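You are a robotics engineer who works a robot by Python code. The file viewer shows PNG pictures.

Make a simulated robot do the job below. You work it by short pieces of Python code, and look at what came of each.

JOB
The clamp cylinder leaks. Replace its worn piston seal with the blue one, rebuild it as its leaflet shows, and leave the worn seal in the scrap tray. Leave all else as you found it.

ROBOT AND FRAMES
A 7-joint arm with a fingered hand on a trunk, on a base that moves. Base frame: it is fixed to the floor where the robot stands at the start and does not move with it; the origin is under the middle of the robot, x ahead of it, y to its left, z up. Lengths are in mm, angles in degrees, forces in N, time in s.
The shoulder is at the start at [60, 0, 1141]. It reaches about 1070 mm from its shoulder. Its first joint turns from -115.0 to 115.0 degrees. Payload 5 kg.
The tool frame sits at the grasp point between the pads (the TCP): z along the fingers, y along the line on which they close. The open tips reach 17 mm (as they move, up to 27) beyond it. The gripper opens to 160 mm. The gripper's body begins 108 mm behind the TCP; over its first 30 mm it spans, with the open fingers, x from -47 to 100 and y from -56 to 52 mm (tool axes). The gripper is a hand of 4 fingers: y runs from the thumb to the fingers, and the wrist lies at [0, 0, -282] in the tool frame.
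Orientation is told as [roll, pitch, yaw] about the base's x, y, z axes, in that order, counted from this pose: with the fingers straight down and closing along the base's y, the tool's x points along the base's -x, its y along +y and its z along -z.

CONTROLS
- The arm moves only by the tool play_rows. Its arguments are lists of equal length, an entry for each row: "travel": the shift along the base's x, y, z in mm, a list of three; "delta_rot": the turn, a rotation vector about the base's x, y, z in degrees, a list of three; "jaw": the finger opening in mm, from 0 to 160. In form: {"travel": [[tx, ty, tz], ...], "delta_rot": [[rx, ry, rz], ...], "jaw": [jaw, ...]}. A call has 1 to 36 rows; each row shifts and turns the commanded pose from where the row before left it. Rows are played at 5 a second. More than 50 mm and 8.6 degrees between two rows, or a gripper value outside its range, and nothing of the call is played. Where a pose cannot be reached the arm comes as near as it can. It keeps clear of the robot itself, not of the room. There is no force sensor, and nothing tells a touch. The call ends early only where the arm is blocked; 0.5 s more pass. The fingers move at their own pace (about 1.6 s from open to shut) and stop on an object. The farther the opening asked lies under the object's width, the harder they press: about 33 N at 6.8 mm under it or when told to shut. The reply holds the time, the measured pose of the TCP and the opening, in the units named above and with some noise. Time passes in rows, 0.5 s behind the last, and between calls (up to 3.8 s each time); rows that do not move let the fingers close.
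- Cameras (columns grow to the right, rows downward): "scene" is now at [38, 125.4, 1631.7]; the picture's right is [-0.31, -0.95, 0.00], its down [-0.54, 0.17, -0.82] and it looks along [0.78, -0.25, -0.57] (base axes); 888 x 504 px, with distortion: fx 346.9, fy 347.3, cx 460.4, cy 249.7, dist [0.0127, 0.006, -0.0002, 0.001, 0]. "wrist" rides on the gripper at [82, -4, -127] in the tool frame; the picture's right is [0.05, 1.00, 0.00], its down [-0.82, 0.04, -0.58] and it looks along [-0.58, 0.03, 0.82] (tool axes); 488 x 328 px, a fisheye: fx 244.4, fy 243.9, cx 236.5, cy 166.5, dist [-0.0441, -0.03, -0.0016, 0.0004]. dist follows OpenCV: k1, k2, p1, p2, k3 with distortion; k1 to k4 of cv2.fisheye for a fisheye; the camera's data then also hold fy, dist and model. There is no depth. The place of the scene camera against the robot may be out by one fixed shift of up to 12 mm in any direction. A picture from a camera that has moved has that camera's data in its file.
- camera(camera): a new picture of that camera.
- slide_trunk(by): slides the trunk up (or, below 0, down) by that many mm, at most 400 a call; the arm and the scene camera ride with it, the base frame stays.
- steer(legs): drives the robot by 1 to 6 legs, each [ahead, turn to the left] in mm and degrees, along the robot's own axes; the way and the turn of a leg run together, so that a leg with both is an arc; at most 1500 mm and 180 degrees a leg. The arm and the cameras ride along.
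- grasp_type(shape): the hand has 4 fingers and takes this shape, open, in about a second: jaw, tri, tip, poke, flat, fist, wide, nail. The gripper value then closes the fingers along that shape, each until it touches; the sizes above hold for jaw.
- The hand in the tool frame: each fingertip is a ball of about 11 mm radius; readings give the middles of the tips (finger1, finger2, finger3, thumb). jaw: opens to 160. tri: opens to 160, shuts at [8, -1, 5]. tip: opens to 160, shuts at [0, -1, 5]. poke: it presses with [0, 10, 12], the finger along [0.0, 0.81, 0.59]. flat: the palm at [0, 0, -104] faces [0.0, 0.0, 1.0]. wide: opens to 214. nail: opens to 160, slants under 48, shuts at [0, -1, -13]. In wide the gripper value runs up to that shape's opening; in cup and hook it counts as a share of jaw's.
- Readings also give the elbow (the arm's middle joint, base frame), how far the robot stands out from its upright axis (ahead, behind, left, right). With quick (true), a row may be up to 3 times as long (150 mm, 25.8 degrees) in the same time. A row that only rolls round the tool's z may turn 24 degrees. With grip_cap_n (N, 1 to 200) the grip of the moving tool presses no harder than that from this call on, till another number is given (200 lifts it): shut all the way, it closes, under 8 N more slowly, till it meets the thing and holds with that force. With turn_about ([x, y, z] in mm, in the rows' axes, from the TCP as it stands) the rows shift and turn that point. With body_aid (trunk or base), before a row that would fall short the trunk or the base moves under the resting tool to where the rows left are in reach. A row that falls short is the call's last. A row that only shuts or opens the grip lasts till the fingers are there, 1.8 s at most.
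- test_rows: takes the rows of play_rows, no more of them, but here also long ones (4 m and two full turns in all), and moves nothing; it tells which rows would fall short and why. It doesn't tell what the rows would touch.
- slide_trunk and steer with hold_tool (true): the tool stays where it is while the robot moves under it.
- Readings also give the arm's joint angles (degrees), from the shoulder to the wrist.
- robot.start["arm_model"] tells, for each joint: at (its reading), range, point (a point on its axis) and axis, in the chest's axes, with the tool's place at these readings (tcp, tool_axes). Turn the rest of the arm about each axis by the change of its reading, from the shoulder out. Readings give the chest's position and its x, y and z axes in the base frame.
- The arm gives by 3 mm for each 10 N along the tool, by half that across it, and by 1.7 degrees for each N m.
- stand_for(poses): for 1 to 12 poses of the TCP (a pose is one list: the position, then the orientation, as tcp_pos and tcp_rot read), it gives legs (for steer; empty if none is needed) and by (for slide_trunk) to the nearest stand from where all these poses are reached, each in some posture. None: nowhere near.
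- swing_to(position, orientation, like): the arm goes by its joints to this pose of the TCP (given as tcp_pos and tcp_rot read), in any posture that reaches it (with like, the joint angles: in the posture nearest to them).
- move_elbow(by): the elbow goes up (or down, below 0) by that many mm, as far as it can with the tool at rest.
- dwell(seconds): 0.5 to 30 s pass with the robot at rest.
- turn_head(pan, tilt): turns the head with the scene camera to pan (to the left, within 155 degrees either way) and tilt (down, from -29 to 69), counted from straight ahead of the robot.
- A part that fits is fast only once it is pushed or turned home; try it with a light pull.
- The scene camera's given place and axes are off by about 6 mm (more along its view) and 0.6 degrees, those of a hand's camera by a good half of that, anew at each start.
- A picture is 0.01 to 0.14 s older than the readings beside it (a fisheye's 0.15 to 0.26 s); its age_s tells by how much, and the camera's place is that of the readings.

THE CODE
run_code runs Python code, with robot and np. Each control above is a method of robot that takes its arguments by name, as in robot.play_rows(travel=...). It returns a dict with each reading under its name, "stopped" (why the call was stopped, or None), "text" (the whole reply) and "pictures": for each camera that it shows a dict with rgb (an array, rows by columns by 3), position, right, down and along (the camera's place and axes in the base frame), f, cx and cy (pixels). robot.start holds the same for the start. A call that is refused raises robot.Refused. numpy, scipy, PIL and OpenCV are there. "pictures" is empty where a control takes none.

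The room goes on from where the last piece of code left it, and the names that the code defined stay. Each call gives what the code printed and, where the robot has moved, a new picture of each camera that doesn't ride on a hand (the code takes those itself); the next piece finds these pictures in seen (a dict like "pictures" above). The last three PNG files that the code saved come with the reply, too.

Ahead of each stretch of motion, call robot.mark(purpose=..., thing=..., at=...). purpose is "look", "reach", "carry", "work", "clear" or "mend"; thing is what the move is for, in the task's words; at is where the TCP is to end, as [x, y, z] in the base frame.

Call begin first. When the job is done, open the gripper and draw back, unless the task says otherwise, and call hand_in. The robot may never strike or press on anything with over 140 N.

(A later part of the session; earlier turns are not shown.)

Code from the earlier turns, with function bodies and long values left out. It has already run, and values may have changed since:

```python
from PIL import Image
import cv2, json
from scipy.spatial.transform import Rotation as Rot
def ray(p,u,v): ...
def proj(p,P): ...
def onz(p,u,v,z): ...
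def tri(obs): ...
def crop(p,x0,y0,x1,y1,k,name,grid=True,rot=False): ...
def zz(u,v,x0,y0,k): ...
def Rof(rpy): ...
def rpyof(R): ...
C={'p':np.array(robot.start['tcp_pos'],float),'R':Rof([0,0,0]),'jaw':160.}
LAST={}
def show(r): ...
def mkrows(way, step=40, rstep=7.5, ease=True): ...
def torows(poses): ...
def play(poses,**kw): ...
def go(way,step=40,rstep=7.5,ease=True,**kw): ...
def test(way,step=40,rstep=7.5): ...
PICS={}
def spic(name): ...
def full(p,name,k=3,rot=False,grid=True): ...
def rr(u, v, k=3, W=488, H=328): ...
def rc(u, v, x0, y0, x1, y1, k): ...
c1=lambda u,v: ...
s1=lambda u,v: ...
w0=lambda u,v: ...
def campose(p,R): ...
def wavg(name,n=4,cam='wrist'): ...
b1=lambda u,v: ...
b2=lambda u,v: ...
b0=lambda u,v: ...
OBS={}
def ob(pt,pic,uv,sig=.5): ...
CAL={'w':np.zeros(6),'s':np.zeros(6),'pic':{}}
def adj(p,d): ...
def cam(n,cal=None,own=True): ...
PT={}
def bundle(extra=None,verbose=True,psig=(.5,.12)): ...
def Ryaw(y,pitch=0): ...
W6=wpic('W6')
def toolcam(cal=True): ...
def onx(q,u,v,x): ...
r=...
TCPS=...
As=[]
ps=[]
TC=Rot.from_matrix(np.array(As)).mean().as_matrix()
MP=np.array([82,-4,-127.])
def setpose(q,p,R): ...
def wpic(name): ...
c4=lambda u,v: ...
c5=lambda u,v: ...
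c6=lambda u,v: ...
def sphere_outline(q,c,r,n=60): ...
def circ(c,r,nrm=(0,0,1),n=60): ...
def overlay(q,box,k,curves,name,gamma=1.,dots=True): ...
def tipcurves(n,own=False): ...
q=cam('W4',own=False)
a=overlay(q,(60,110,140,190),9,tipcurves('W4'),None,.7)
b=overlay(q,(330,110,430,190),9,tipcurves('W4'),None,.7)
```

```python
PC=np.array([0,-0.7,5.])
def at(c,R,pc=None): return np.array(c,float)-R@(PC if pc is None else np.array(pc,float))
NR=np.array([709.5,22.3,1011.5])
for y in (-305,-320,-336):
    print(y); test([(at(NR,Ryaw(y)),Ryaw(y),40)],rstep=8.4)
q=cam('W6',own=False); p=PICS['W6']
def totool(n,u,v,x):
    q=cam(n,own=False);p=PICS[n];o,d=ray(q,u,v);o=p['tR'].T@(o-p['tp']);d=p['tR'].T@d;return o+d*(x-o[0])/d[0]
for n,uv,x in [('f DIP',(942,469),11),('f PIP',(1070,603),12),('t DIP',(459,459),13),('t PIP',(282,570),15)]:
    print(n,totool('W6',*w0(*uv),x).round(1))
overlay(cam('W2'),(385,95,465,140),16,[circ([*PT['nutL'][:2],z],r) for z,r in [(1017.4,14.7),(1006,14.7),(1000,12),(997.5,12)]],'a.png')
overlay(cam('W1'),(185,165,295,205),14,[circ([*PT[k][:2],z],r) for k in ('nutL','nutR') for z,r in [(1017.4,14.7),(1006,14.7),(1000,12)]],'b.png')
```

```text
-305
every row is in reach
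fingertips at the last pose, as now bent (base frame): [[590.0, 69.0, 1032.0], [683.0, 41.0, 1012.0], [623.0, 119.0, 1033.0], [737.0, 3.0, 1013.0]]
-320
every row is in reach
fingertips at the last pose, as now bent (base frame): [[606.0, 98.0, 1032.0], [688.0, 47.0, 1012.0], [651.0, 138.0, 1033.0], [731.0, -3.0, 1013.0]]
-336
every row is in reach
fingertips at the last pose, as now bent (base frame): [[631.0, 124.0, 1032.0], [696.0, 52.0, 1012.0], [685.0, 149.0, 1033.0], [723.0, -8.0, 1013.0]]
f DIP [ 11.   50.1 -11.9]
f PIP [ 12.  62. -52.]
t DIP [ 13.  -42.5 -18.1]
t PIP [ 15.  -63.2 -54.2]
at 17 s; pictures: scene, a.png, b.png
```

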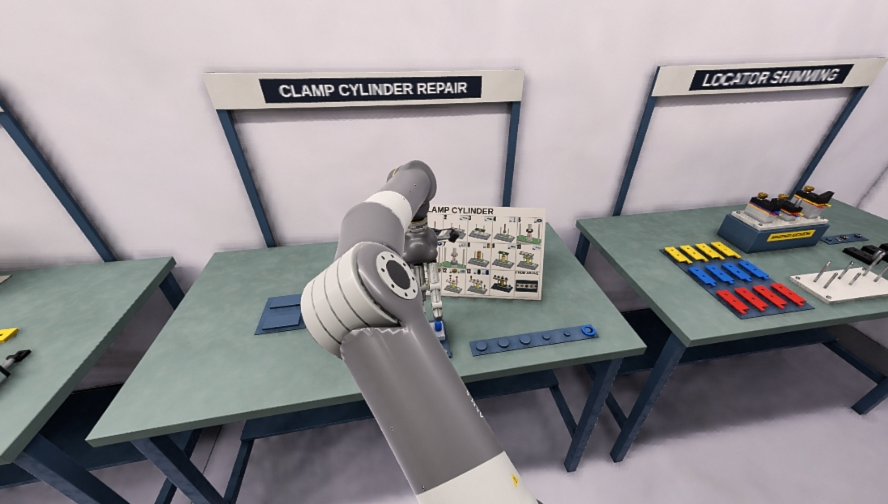

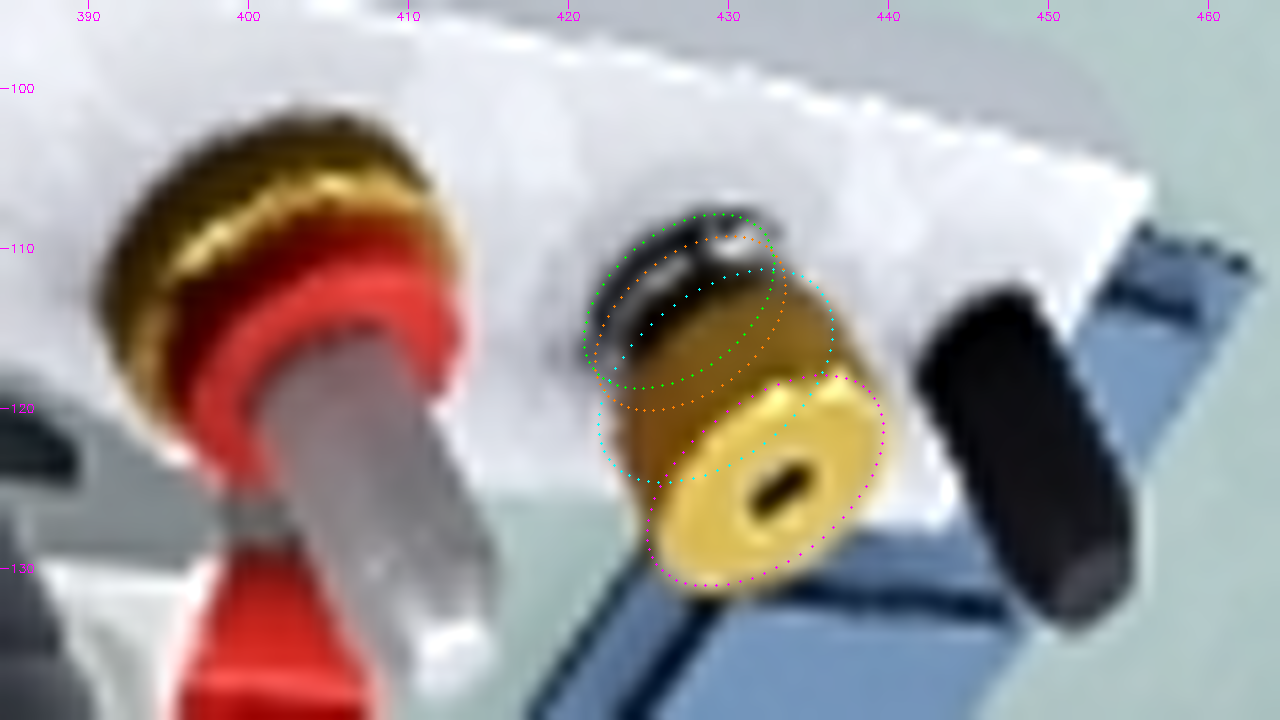

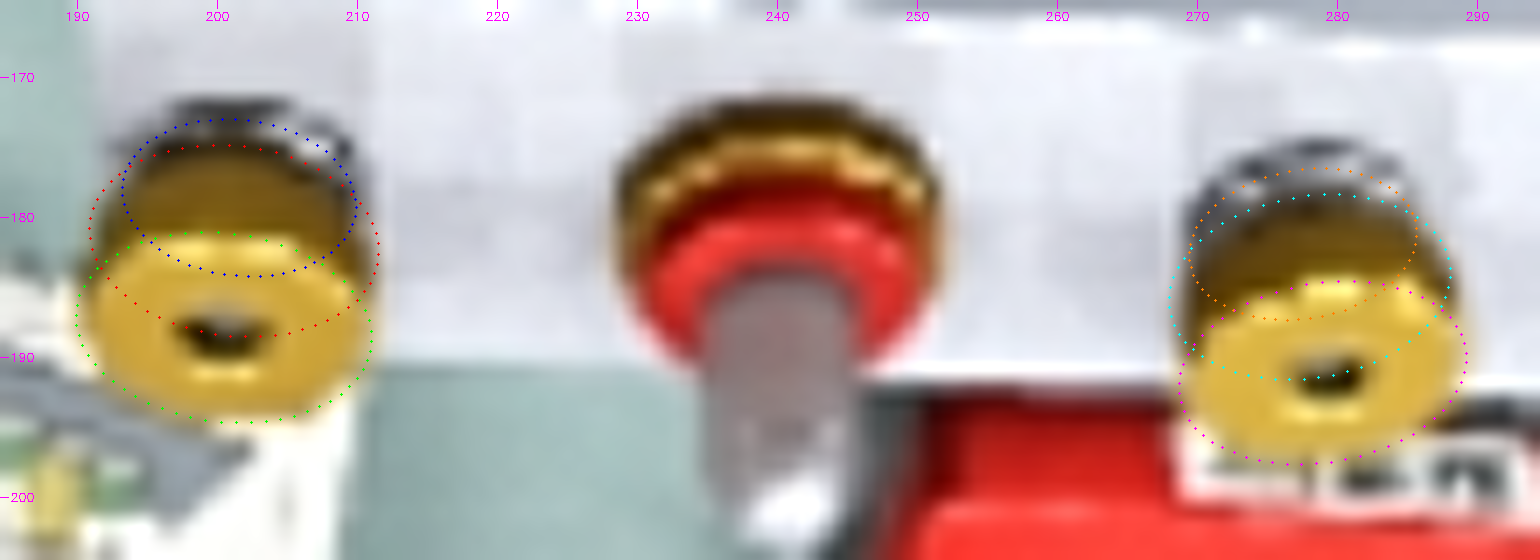

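```python
NR=np.array([709.5,22.3,1012.3])
Y0=-276.1
robot.mark(purpose='reach',thing='right nut',at=list(at(NR,Ryaw(Y0-58))))
r=go([(at(NR+[0,0,14],Ryaw(Y0-45)),Ryaw(Y0-45),40),(at(NR,Ryaw(Y0-58)),Ryaw(Y0-58),40)],step=12,rstep=8.4)
print(C['p'])
wpic('W7')
overlay(cam('W7'),(110,75,350,245),6,tipcurves('W7')+[circ(PT['nutR'],14.7),circ(PT['rodtop'],4)],'a.png',1.3)
```

```text
{'stopped': None, 'time_s': 19.0, 'tcp_pos': [708.2, 23.0, 1017.0], 'tcp_rot': [-0.1, 0.1, 25.7], 'finger_gap': 40.2, 'joint angles': [-41.0, 71.1, -88.1, 74.6, 33.6, 114.1, 172.7], 'elbow': [360.3, 208.7, 1267.2]}
[ 709.19423875   22.92969045 1017.3       ]
at 19 s; pictures: scene, a.png
```

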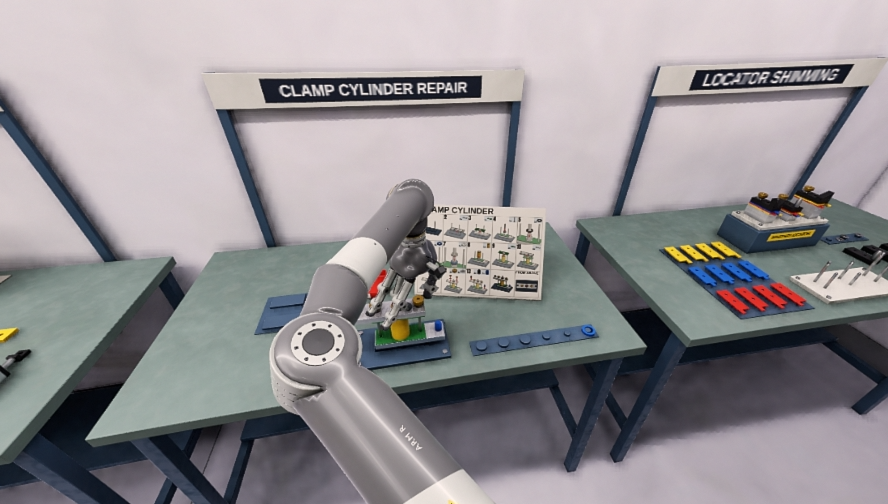

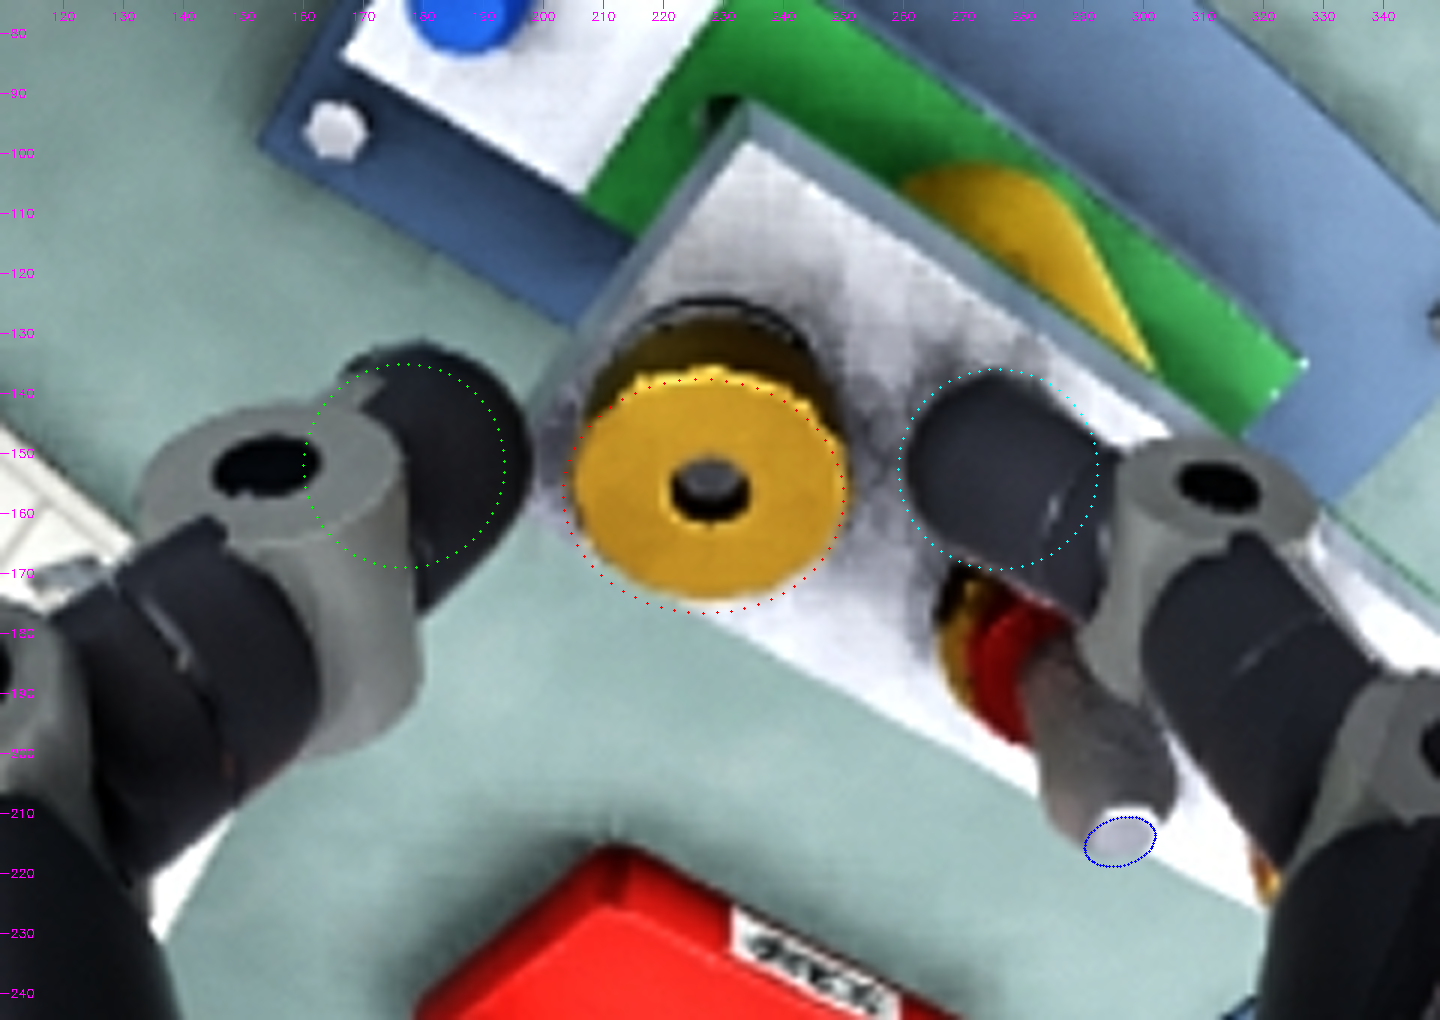

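```python
c7=lambda u,v: zz(u,v,110,75,6)
ob('nutR','W7',c7(710,489),.35);ob('rodtop','W7',c7(1121,837),.35);ob('headNR','W7',c7(751,140),.4);ob('boltFR','W7',c7(335,131),.5);ob('gaskNL','W7',c7(1309,362),.6);ob('footFR','W7',c7(343,58),.5)
bundle(verbose=['nutR','nutL','rodtop','headNR'],psig=(.4,.12))
def grip(j,**kw):
    r=robot.play_rows(travel=[[0,0,0]],delta_rot=[[0,0,0]],jaw=[float(j)],**kw); C['jaw']=float(j); show(r); return r
def turn(c,y0,y1,jaw=None,dz=0,rs=8.3):
    n=int(np.ceil(abs(y1-y0)/rs))+1; w=np.ones(n);w[0]=.5;w[-1]=.5; s=np.cumsum(w)/w.sum()
    return [(at(np.array(c)+[0,0,dz*t],Ryaw(y0+(y1-y0)*t)),Ryaw(y0+(y1-y0)*t),C['jaw'] if jaw is None else jaw) for t in s]
robot.mark(purpose='work',thing='right nut',at=list(at(NR,Ryaw(Y0+58))))
r=grip(20); print(r['fingertips'])
wpic('W8')
r=play(turn(NR,Y0-58,Y0+58,dz=.8)); print(r['fingertips'],C['p'])
wpic('W9')
a=overlay(cam('W8'),(150,100,330,225),6,[circ(PT['nutR'],14.3)],None,1.)
b=overlay(cam('W9'),(130,100,310,225),6,[circ(PT['nutR'],14.3)],None,1.)
Image.fromarray(np.vstack([a,b])).save('a.png')
```

```text
w [ 3.06  0.05 -3.11 -0.2   0.56  0.25] +- [0.38 1.14 1.34 0.09 0.11 0.12] s [  1.09 -10.82  -4.85  -0.03   0.03  -1.05] cost 66.9 228
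nutL [ 720.8  131.7 1018.6] [0.5 0.6 1.9] {'W1': 0.3, 'W2': 0.7, 'S1': 0.4, 'W5': 0.1, 'W6': 0.2}
nutR [ 709.1   22.4 1018.2] [0.3 0.3 1.9] {'W1': 0.5, 'S1': 0.4, 'W4': 0.1, 'W5': 0.1, 'W6': 0.1, 'W7': 0.1}
headNR [679.5  10.3 998.3] [0.3 0.3 1.9] {'W1': 0.6, 'W2': 0.3, 'S1': 0.3, 'W4': 0.4, 'W5': 0.2, 'W6': 0.2, 'W7': 1.1}
rodtop [ 715.    77.1 1039.3] [0.3 0.4 1.8] {'W1': 0.0, 'W2': 0.5, 'W4': 0.5, 'W5': 0.2, 'W6': 0.1, 'W7': 0.5}
{'stopped': None, 'time_s': 20.3, 'tcp_pos': [708.5, 22.6, 1017.5], 'tcp_rot': [-0.1, 0.1, 25.8], 'finger_gap': 24.4, 'joint angles': [-41.0, 71.1, -88.0, 74.6, 33.6, 114.0, 172.7], 'elbow': [363.5, 210.5, 1266.9]}
[[29.8, 108.3, -3.0], [-0.9, 20.3, 5.2], [-30.2, 113.4, -4.5], [-0.3, -23.9, 4.4]]
{'stopped': None, 'time_s': 23.6, 'tcp_pos': [709.4, 23.0, 1018.9], 'tcp_rot': [0.3, 0.0, 142.0], 'finger_gap': 24.0, 'joint angles': [-35.2, 53.0, -60.5, 74.3, 17.3, 92.8, 76.4], 'elbow': [342.8, 155.9, 1357.2]}
[[29.9, 93.8, 3.7], [0.3, 20.7, 5.8], [-30.3, 94.9, 4.5], [-0.3, -23.9, 4.4]] [ 709.06807489   21.74914548 1018.1       ]
at 24 s; pictures: scene, a.png
```

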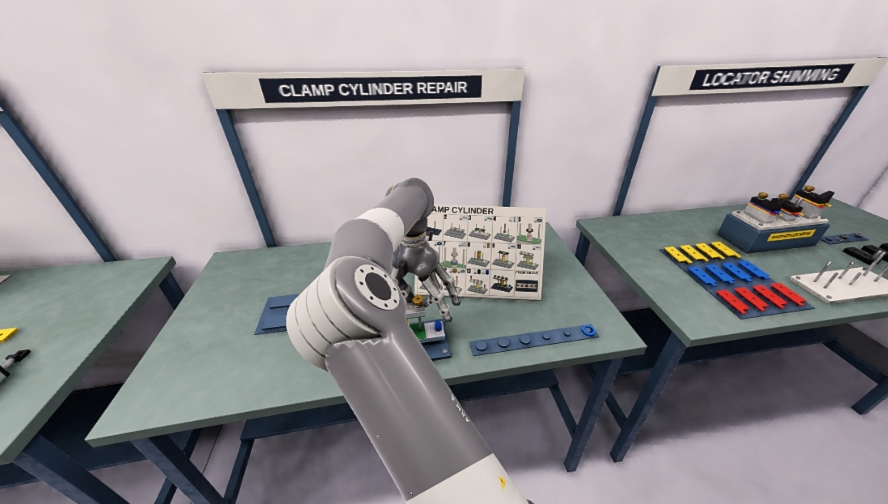

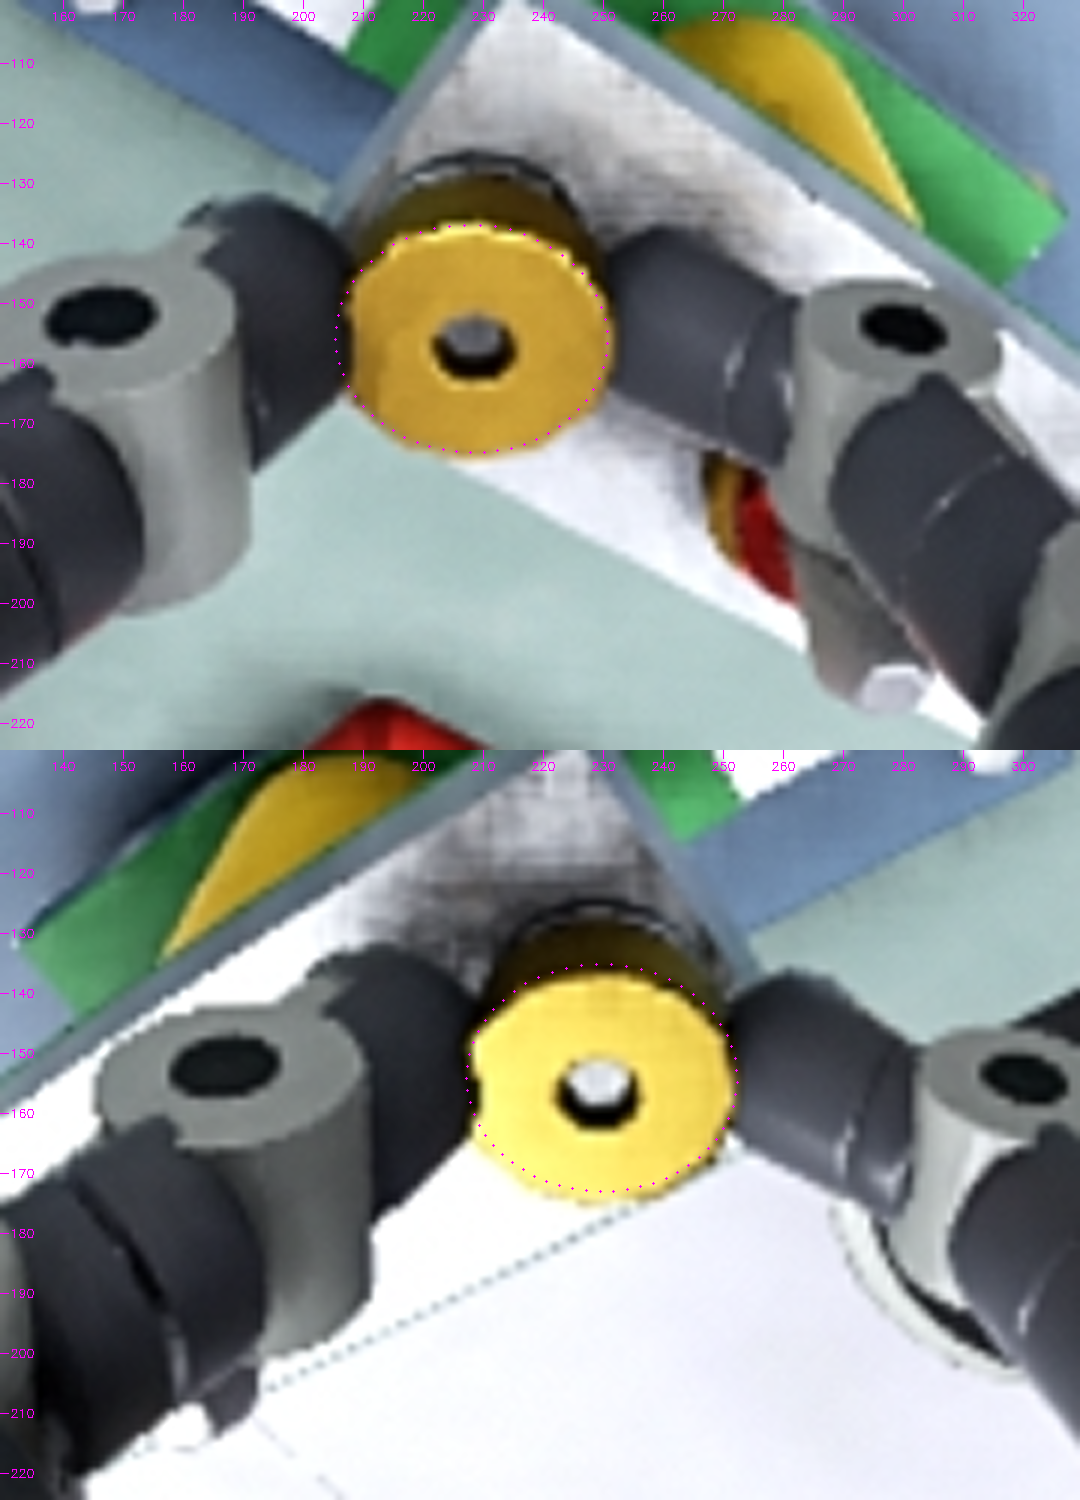

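```python
def roll(y0,y1,rs=20,jaw=None):
    n=int(np.ceil(abs(y1-y0)/rs))+1; w=np.ones(n);w[0]=.5;w[-1]=.5; s=np.cumsum(w)/w.sum()
    return [(C['p'].copy(),Ryaw(y0+(y1-y0)*t),C['jaw'] if jaw is None else jaw) for t in s]
def nutstroke(c,y0,y1,yprev,dz,tag):
    r=grip(39); print(r['fingertips'])
    ps=roll(yprev,y0); ps.append((at(c,Ryaw(y0)),Ryaw(y0),39))
    r=play(ps); print(r['fingertips'])
    wpic(tag+'a')
    r=grip(21); print(r['fingertips'])
    r=play(turn(c,y0,y1,dz=dz)); print(r['fingertips'],C['p'])
    wpic(tag+'b')
NR=np.array([709.2,22.4,1014.2])
nutstroke(NR,Y0-56,Y0+58,Y0+58,3.0,'N2')
a=overlay(cam('N2a'),(150,100,330,225),6,[circ(PT['nutR'],14.3)],None,1.)
b=overlay(cam('N2b'),(130,100,310,225),6,[circ(PT['nutR'],14.3)],None,1.)
Image.fromarray(np.vstack([a,b])).save('a.png')
```

```text
{'stopped': None, 'time_s': 25.1, 'tcp_pos': [708.9, 23.0, 1019.4], 'tcp_rot': [0.3, 0.0, 141.9], 'finger_gap': 38.7, 'joint angles': [-35.2, 52.9, -60.6, 74.2, 17.2, 93.0, 76.4], 'elbow': [342.8, 155.9, 1357.2]}
[[29.6, 123.7, -13.9], [-0.3, 29.8, 5.4], [-30.1, 122.1, -12.3], [-0.1, -32.0, 3.8]]
{'stopped': None, 'time_s': 27.2, 'tcp_pos': [708.2, 23.1, 1020.9], 'tcp_rot': [-0.2, 0.0, 27.9], 'finger_gap': 38.7, 'joint angles': [-40.9, 75.1, -93.8, 74.5, 35.5, 120.2, 166.1], 'elbow': [364.5, 215.5, 1244.9]}
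[[30.3, 124.1, -15.4], [-0.3, 29.8, 5.4], [-29.4, 123.6, -13.6], [-0.1, -32.0, 3.8]]
{'stopped': None, 'time_s': 29.3, 'tcp_pos': [710.3, 22.9, 1020.0], 'tcp_rot': [0.0, -0.1, 28.0], 'finger_gap': 27.2, 'joint angles': [-41.0, 75.0, -93.7, 74.6, 35.5, 120.2, 165.9], 'elbow': [364.5, 215.5, 1244.9]}
[[29.8, 97.7, 3.8], [0.2, 21.3, 5.4], [-29.1, 105.2, -0.3], [0.4, -23.9, 2.4]]
{'stopped': None, 'time_s': 32.6, 'tcp_pos': [709.3, 22.2, 1021.1], 'tcp_rot': [0.3, -0.1, 142.2], 'finger_gap': 25.3, 'joint angles': [-36.9, 55.6, -65.7, 74.3, 20.5, 95.9, 72.7], 'elbow': [345.1, 167.7, 1345.4]}
[[29.3, 94.3, 4.4], [0.2, 21.3, 5.4], [-30.7, 94.3, 4.0], [0.4, -23.9, 2.4]] [ 708.76807489   21.84914548 1022.2       ]
at 33 s; pictures: scene, a.png
```

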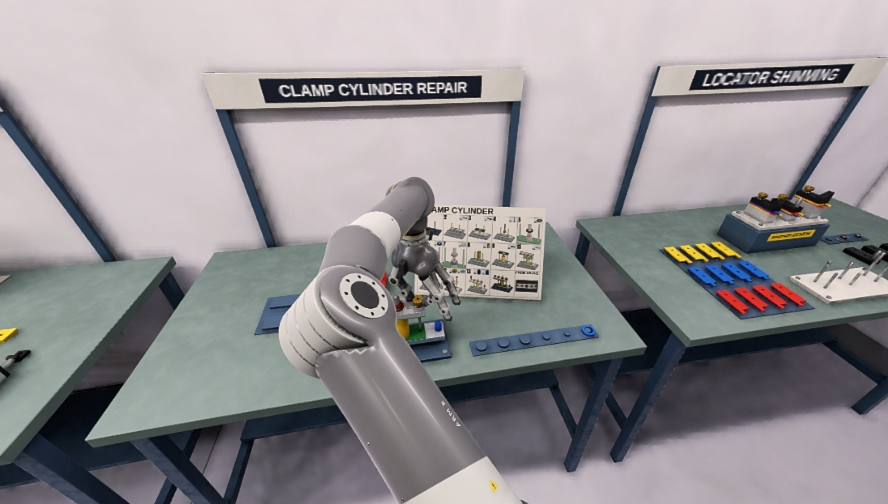

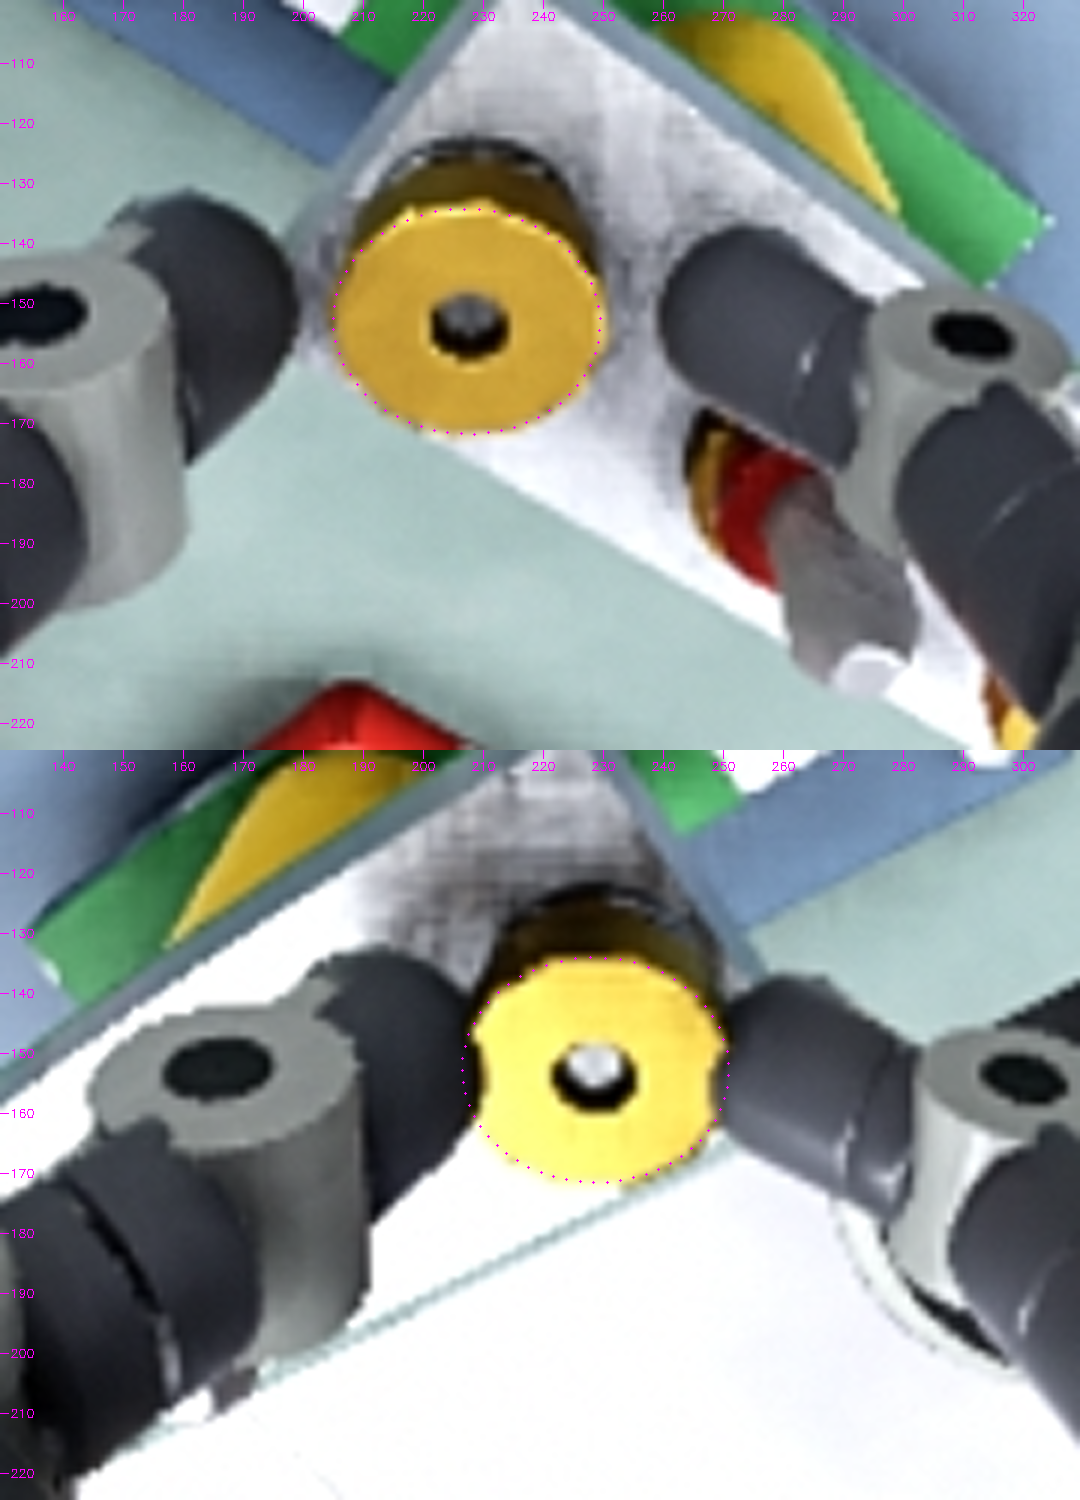

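```python
def tile(ims,nc):
    h=max(i.shape[0] for i in ims);w=max(i.shape[1] for i in ims)
    ims=[np.pad(i,((0,h-i.shape[0]),(0,w-i.shape[1]),(0,0))) for i in ims]
    while len(ims)%nc: ims.append(np.zeros_like(ims[0]))
    return np.vstack([np.hstack(ims[i:i+nc]) for i in range(0,len(ims),nc)])
ims=[]
for n in ('W7','W8','N2a','W9','N2b'):
    im=overlay(cam(n),(200,118,258,180),9,[],None,1.); cv2.putText(im,n,(40,50),0,1,(255,0,0),2); ims.append(im)
Image.fromarray(tile(ims,3)).save('a.png')
for n in ('W7','W8','N2a','W9','N2b'):
    g=PICS[n]['rgb'][118:180,227:230].astype(float).mean(1)
    print(n,g[:,0].round().astype(int).tolist())
```

```text
W7 [181, 178, 166, 158, 167, 146, 91, 34, 104, 96, 69, 61, 63, 67, 69, 66, 64, 104, 235, 250, 236, 214, 214, 214, 213, 213, 213, 213, 215, 215, 214, 205, 184, 147, 99, 91, 88, 86, 90, 69, 36, 13, 18, 68, 176, 205, 212, 204, 205, 205, 206, 206, 206, 207, 205, 197, 198, 236, 236, 225, 201, 183]
W8 [164, 162, 156, 154, 160, 160, 123, 63, 43, 56, 69, 60, 62, 65, 72, 72, 69, 66, 77, 189, 255, 212, 207, 204, 203, 204, 204, 203, 202, 201, 201, 197, 197, 183, 154, 112, 90, 87, 90, 95, 92, 40, 16, 10, 38, 138, 207, 199, 196, 195, 195, 197, 198, 198, 198, 199, 196, 187, 216, 237, 225, 196]
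N2a [168, 165, 157, 136, 101, 56, 42, 58, 60, 69, 75, 76, 75, 74, 79, 138, 208, 255, 205, 202, 206, 205, 205, 207, 208, 210, 212, 212, 206, 198, 172, 113, 88, 78, 79, 80, 71, 53, 23, 15, 30, 77, 161, 222, 205, 202, 202, 201, 201, 201, 203, 202, 197, 193, 223, 233, 234, 226, 209, 190, 173, 172]
W9 [146, 111, 97, 86, 70, 74, 50, 21, 69, 63, 42, 32, 34, 38, 41, 42, 42, 43, 57, 132, 203, 248, 243, 243, 246, 244, 248, 254, 253, 254, 255, 255, 239, 223, 221, 219, 220, 222, 227, 214, 172, 55, 8, 7, 46, 168, 255, 255, 254, 253, 255, 254, 255, 254, 255, 255, 252, 228, 248, 255, 240, 212]
N2b [120, 88, 83, 69, 22, 11, 16, 31, 35, 31, 27, 28, 32, 31, 28, 36, 118, 218, 255, 255, 252, 255, 255, 254, 255, 255, 254, 254, 255, 254, 246, 215, 212, 212, 213, 214, 205, 178, 66, 14, 10, 42, 154, 254, 255, 255, 254, 255, 255, 254, 255, 255, 253, 251, 255, 255, 255, 253, 230, 196, 196, 228]
at 33 s; pictures: a.png
```

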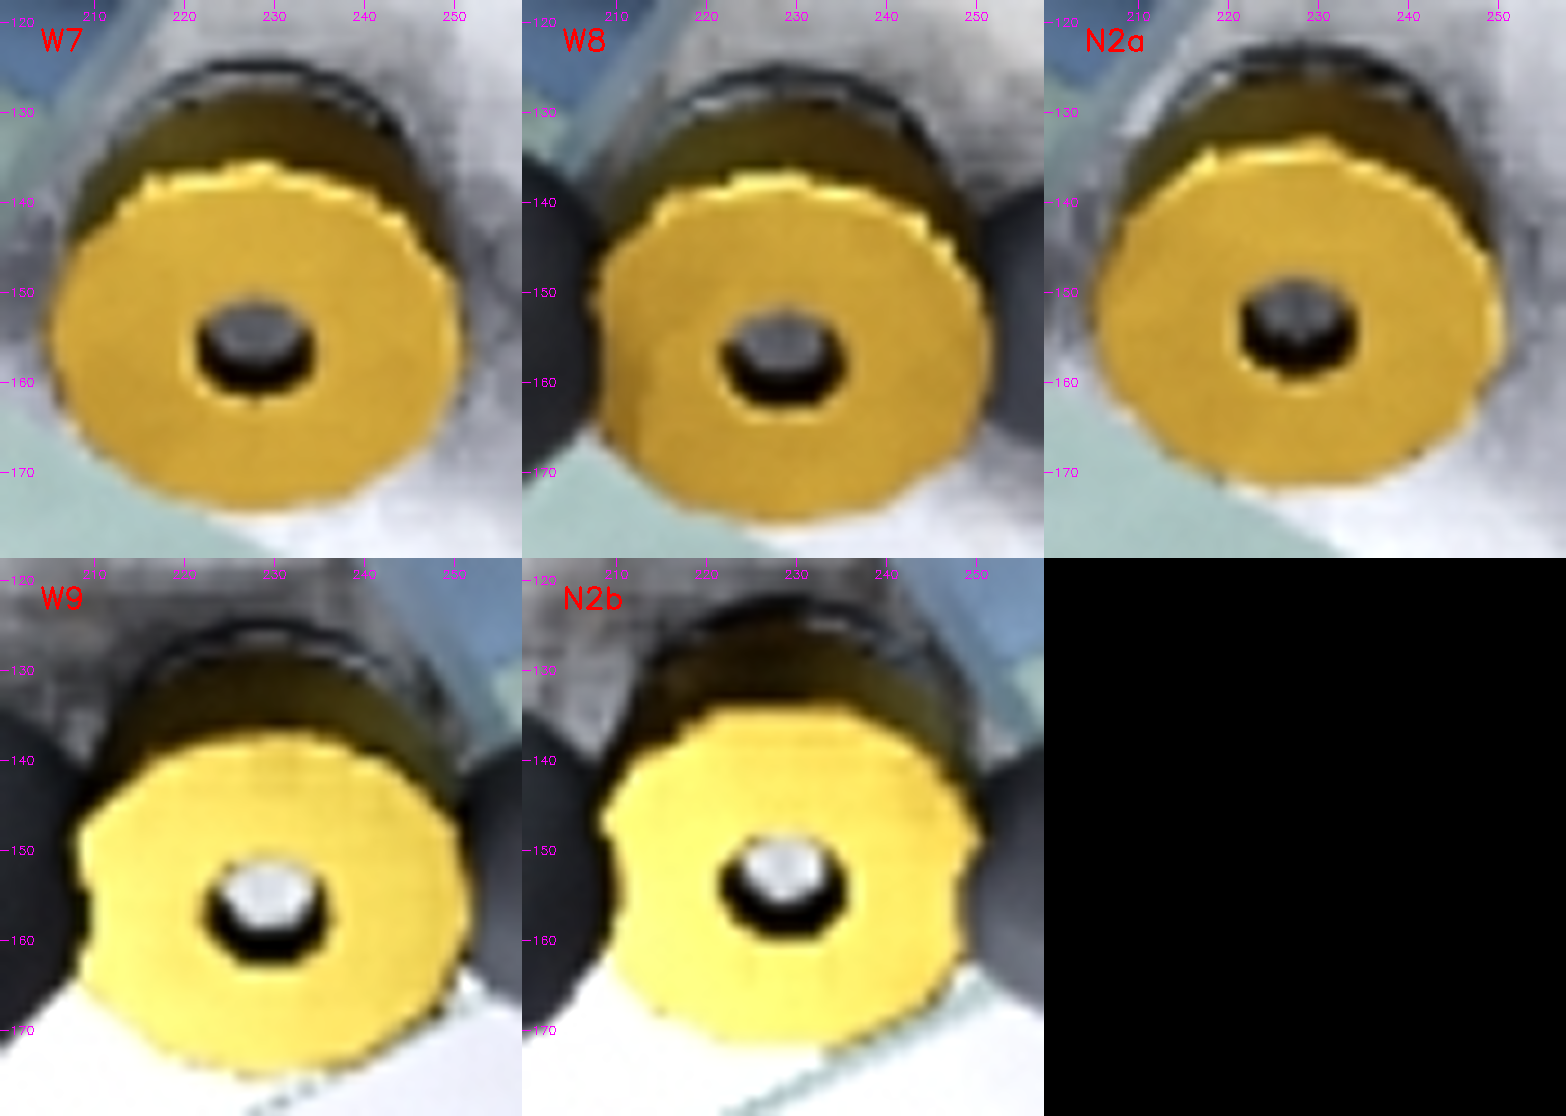

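```python
def ease_s(n):
    w=np.ones(n);w[0]=.5;w[-1]=.5; return np.cumsum(w)/w.sum()
def cyc(c,y0,y1,yprev,dz=0,opn=38,shut=21,rs=8.3,back=16):
    # open, wind back, pinch, turn
    ps=[(C['p'].copy(),C['R'],opn)]
    p0=at(c,Ryaw(y0))
    ps+=[(C['p'].copy(),Ryaw(yprev+(y0-yprev)*t),opn) for t in ease_s(int(np.ceil(abs(y0-yprev)/back))+1)]
    ps+=[(p0,Ryaw(y0),opn),(p0,Ryaw(y0),shut)]
    ps+=turn(c,y0,y1,jaw=shut,dz=dz,rs=rs)
    return ps
NR=np.array([709.2,22.4,1012.8])
r=play(cyc(NR,Y0-54,Y0+62,Y0+58,dz=3.5)); print(r['fingertips'],C['p'])
wpic('N3b')
def nutview(names,k=9):
    ims=[]
    for n in names:
        im=overlay(cam(n),(200,112,258,180),k,[],None,1.); cv2.putText(im,n,(40,50),0,1,(255,0,0),2); ims.append(im)
    Image.fromarray(tile(ims,3)).save('a.png')
    n=names[-1]; print(n,PICS[n]['rgb'][140:170,227:230,0].astype(float).mean(1).round().astype(int).tolist())
nutview(['W9','N2b','N3b'])
```

```text
{'stopped': None, 'time_s': 40.3, 'tcp_pos': [709.3, 21.7, 1021.0], 'tcp_rot': [0.2, -0.1, 146.2], 'finger_gap': 24.2, 'joint angles': [-36.4, 54.9, -64.5, 74.2, 19.7, 95.3, 69.4], 'elbow': [344.5, 166.3, 1347.4]}
[[29.3, 94.3, 4.4], [-0.5, 21.3, 5.7], [-29.6, 93.8, 3.7], [-0.4, -25.3, 4.2]] [ 708.8075527    21.82035777 1021.3       ]
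N3b [237, 237, 244, 242, 243, 245, 249, 251, 245, 216, 172, 148, 160, 161, 165, 164, 77, 28, 5, 4, 20, 87, 231, 252, 253, 255, 252, 249, 250, 252]
at 40 s; pictures: scene, a.png
```

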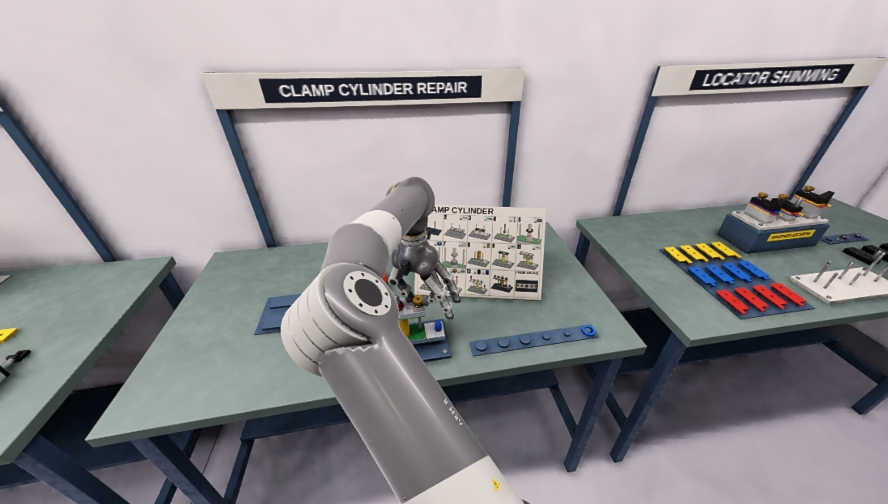

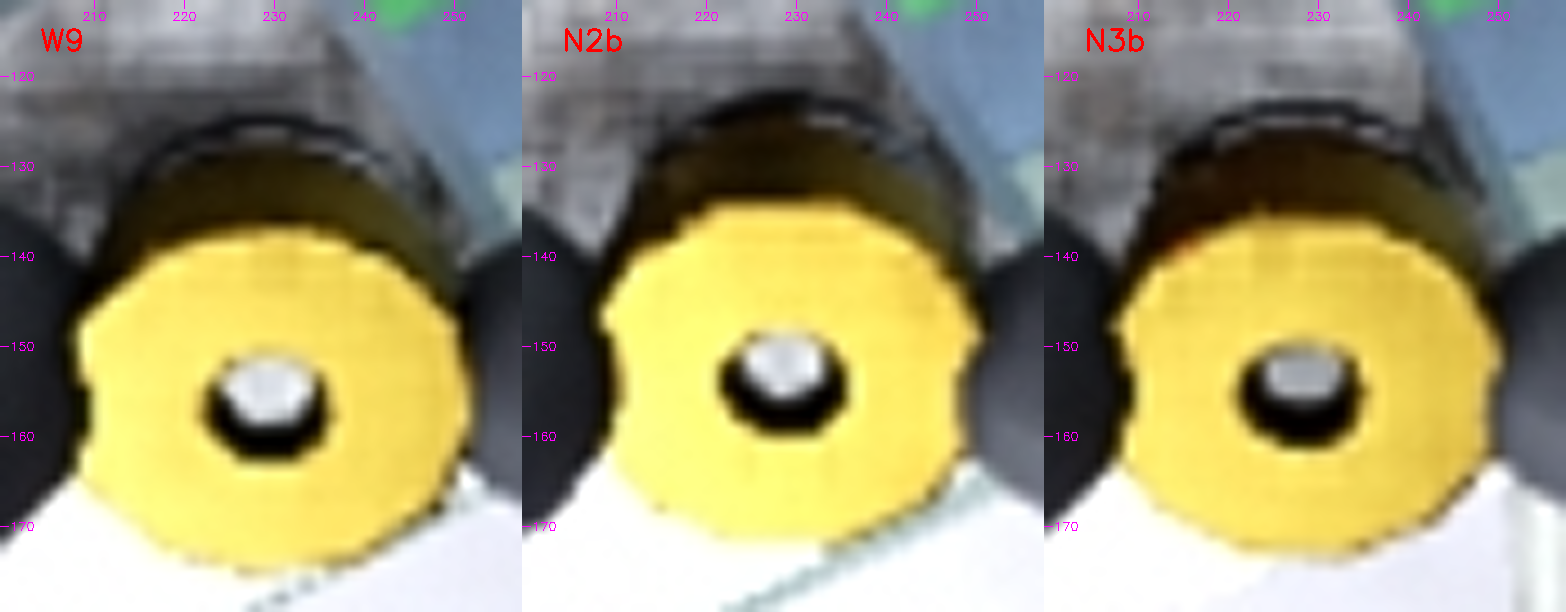

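```python
r=go([(C['p']+[0,0,4],None,None)],step=2); print(r['fingertips'],C['p'])
wpic('N3c'); nutview(['N2b','N3b','N3c'])
```

```text
{'stopped': None, 'time_s': 41.1, 'tcp_pos': [709.5, 21.8, 1021.9], 'tcp_rot': [0.3, -0.2, 146.1], 'finger_gap': 24.1, 'joint angles': [-36.7, 55.5, -65.6, 74.1, 20.2, 96.2, 68.9], 'elbow': [344.8, 164.9, 1349.6]}
[[29.3, 94.3, 4.4], [-0.5, 21.3, 5.7], [-29.6, 93.8, 3.7], [-0.4, -25.3, 4.2]] [ 708.8075527    21.82035777 1025.3       ]
N3c [245, 246, 252, 254, 254, 255, 255, 255, 239, 150, 136, 134, 136, 140, 128, 98, 36, 10, 9, 29, 106, 195, 255, 255, 255, 255, 254, 254, 255, 255]
at 41 s; pictures: scene, a.png
```

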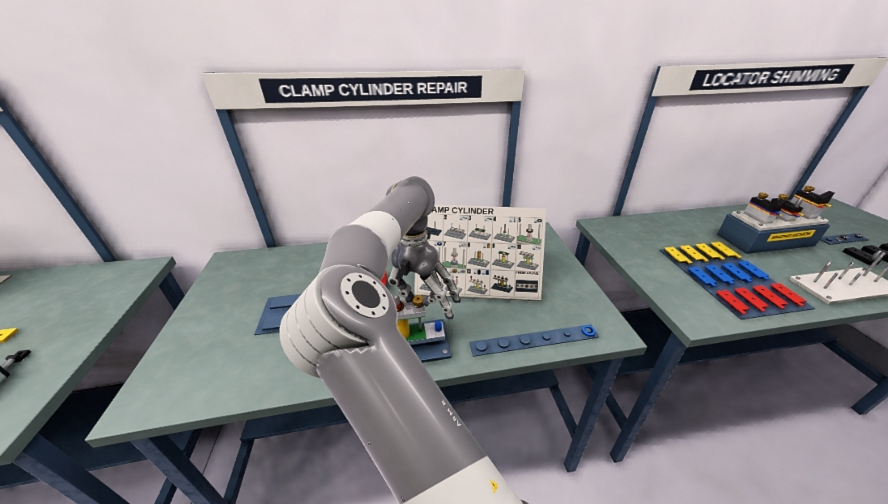

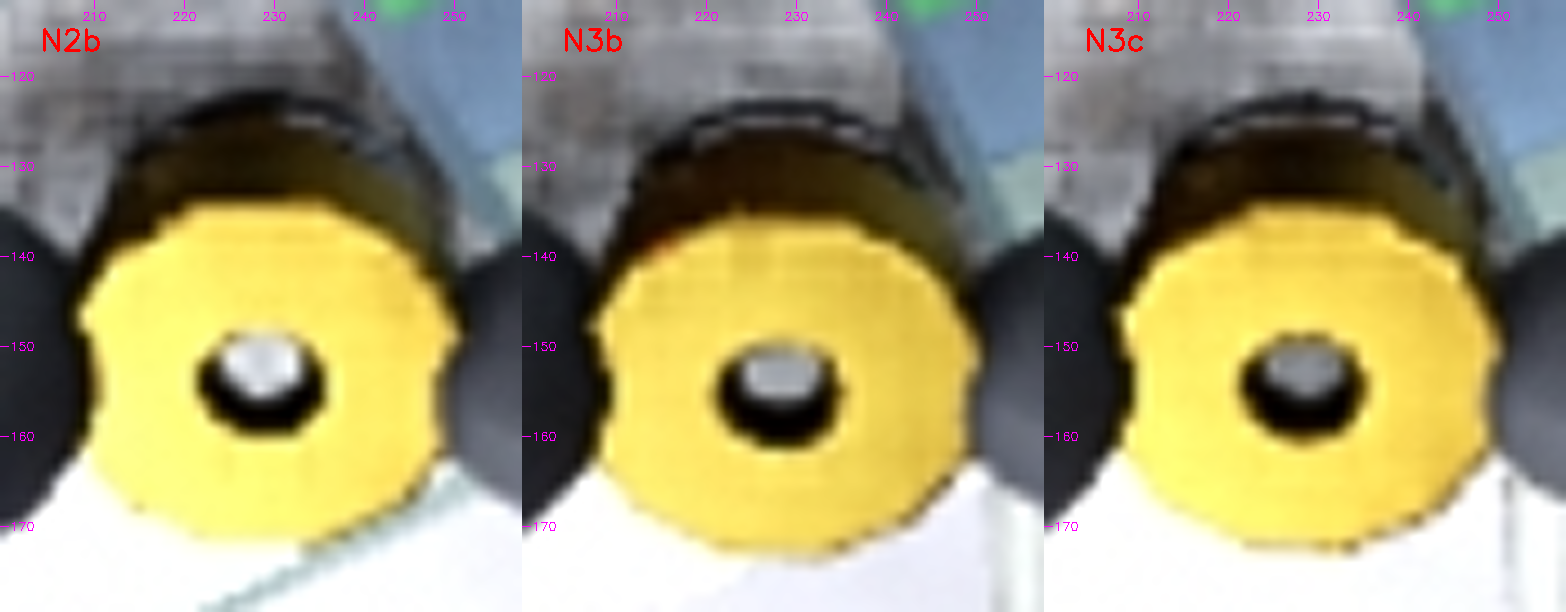

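```python
def unscrew(c,y0,y1,yprev,nmax,tag,k0,rise=.5):
    c=np.array(c,float)
    for k in range(k0,k0+nmax):
        lag=C['p'][2]-LAST['r']['tcp_pos'][2]
        pre=[(C['p']-[0,0,max(lag,0)],C['R'],C['jaw'])]
        keep=C['p'].copy(); C['p']=pre[0][0]
        ps=cyc(c,y0,y1,yprev,dz=1.5); C['p']=keep
        e=ps[-1]; ps[-2]=(ps[-2][0]+[0,0,2],ps[-2][1],ps[-2][2]); ps[-1]=(e[0]+[0,0,4.5],e[1],e[2])
        r=play(pre+ps); yprev=y1
        wpic(f'{tag}{k}')
        lag=C['p'][2]-r['tcp_pos'][2]
        print(k,'lag',round(lag,1),PICS[f'{tag}{k}']['rgb'][145:165,227:230,0].astype(float).mean(1).round().astype(int).tolist())
        if r['stopped'] or lag<1.5: return k
        c[2]+=rise
    return k
k=unscrew([709.2,22.4,1014.0],Y0-54,Y0+62,Y0+62,2,'NR',4)
nutview(['N3c']+[f'NR{i}' for i in range(4,k+1)])
```

```text
{'stopped': None, 'time_s': 48.8, 'tcp_pos': [708.4, 20.8, 1022.2], 'tcp_rot': [0.3, -0.2, 146.1], 'finger_gap': 24.2, 'joint angles': [-36.7, 55.5, -65.7, 74.0, 20.2, 96.3, 68.8], 'elbow': [344.3, 164.8, 1348.7]}
4 lag 2.8 [250, 254, 255, 234, 155, 109, 90, 101, 105, 92, 61, 24, 10, 13, 23, 57, 127, 247, 255, 254]
{'stopped': None, 'time_s': 56.6, 'tcp_pos': [708.9, 21.9, 1024.2], 'tcp_rot': [0.2, -0.1, 146.4], 'finger_gap': 22.4, 'joint angles': [-36.6, 54.9, -64.9, 74.1, 19.8, 95.8, 69.0], 'elbow': [344.4, 164.5, 1349.0]}
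5 lag 1.3 [252, 255, 251, 230, 179, 179, 175, 157, 132, 80, 15, 3, 6, 10, 39, 145, 245, 255, 255, 255]
NR5 [237, 241, 250, 253, 253, 252, 255, 251, 230, 179, 179, 175, 157, 132, 80, 15, 3, 6, 10, 39, 145, 245, 255, 255, 255, 255, 254, 254, 255, 255]
at 57 s; pictures: scene, a.png
```

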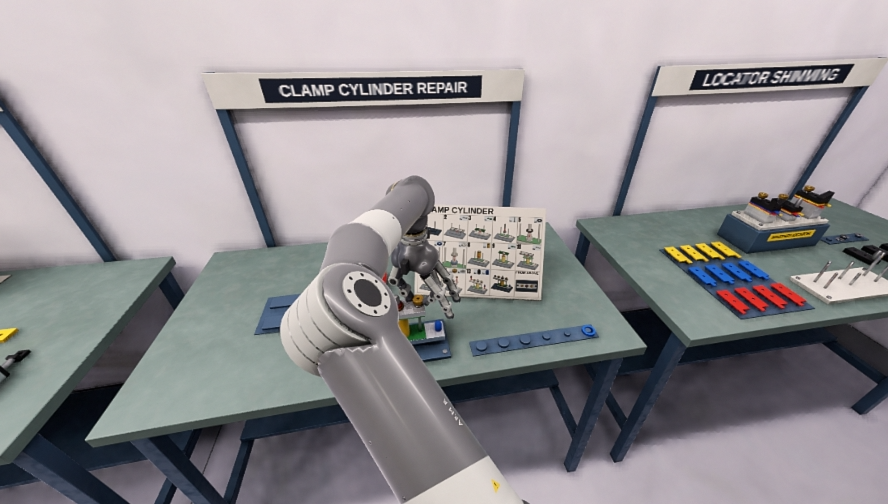

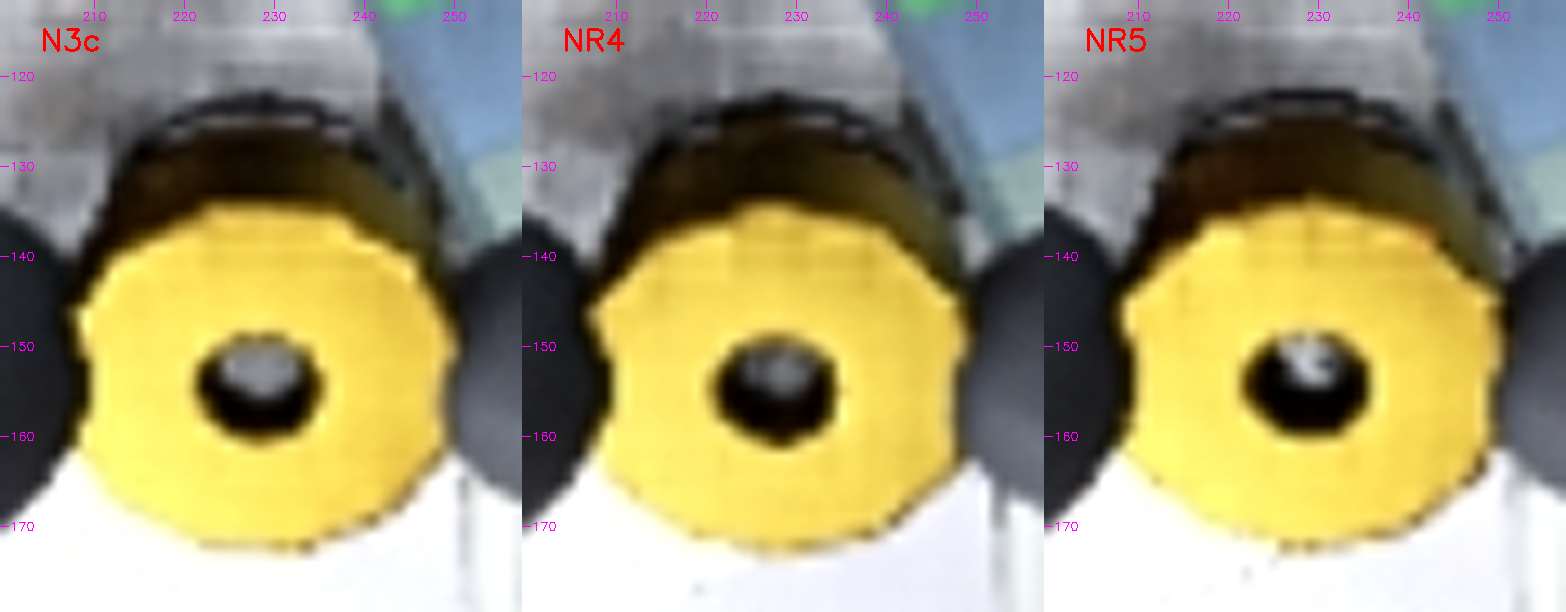

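```python
def cross(P,s=2): 
    P=np.array(P); t=np.linspace(-s,s,9)[:,None]; return np.vstack([P+t*[1,0,0],P+t*[0,1,0]])
ims=[]
for n in ('W9','NR5'):
    im=overlay(cam(n),(120,60,330,190),7,[circ(PT['nutR'],14.3),circ(PT['nutR'],4.2),circ([*PT['nutR'][:2],998.3],12.5)]+[cross(PT[k]) for k in ('headFR','gaskFR','footFR','boltFR','boltNR','footNR','gaskNR','blue')],None,1.); cv2.putText(im,n,(40,50),0,1,(255,0,0),2); ims.append(im)
Image.fromarray(ims[0]).save('a.png');Image.fromarray(ims[1]).save('b.png')
```

```text
at 57 s; pictures: a.png, b.png
```

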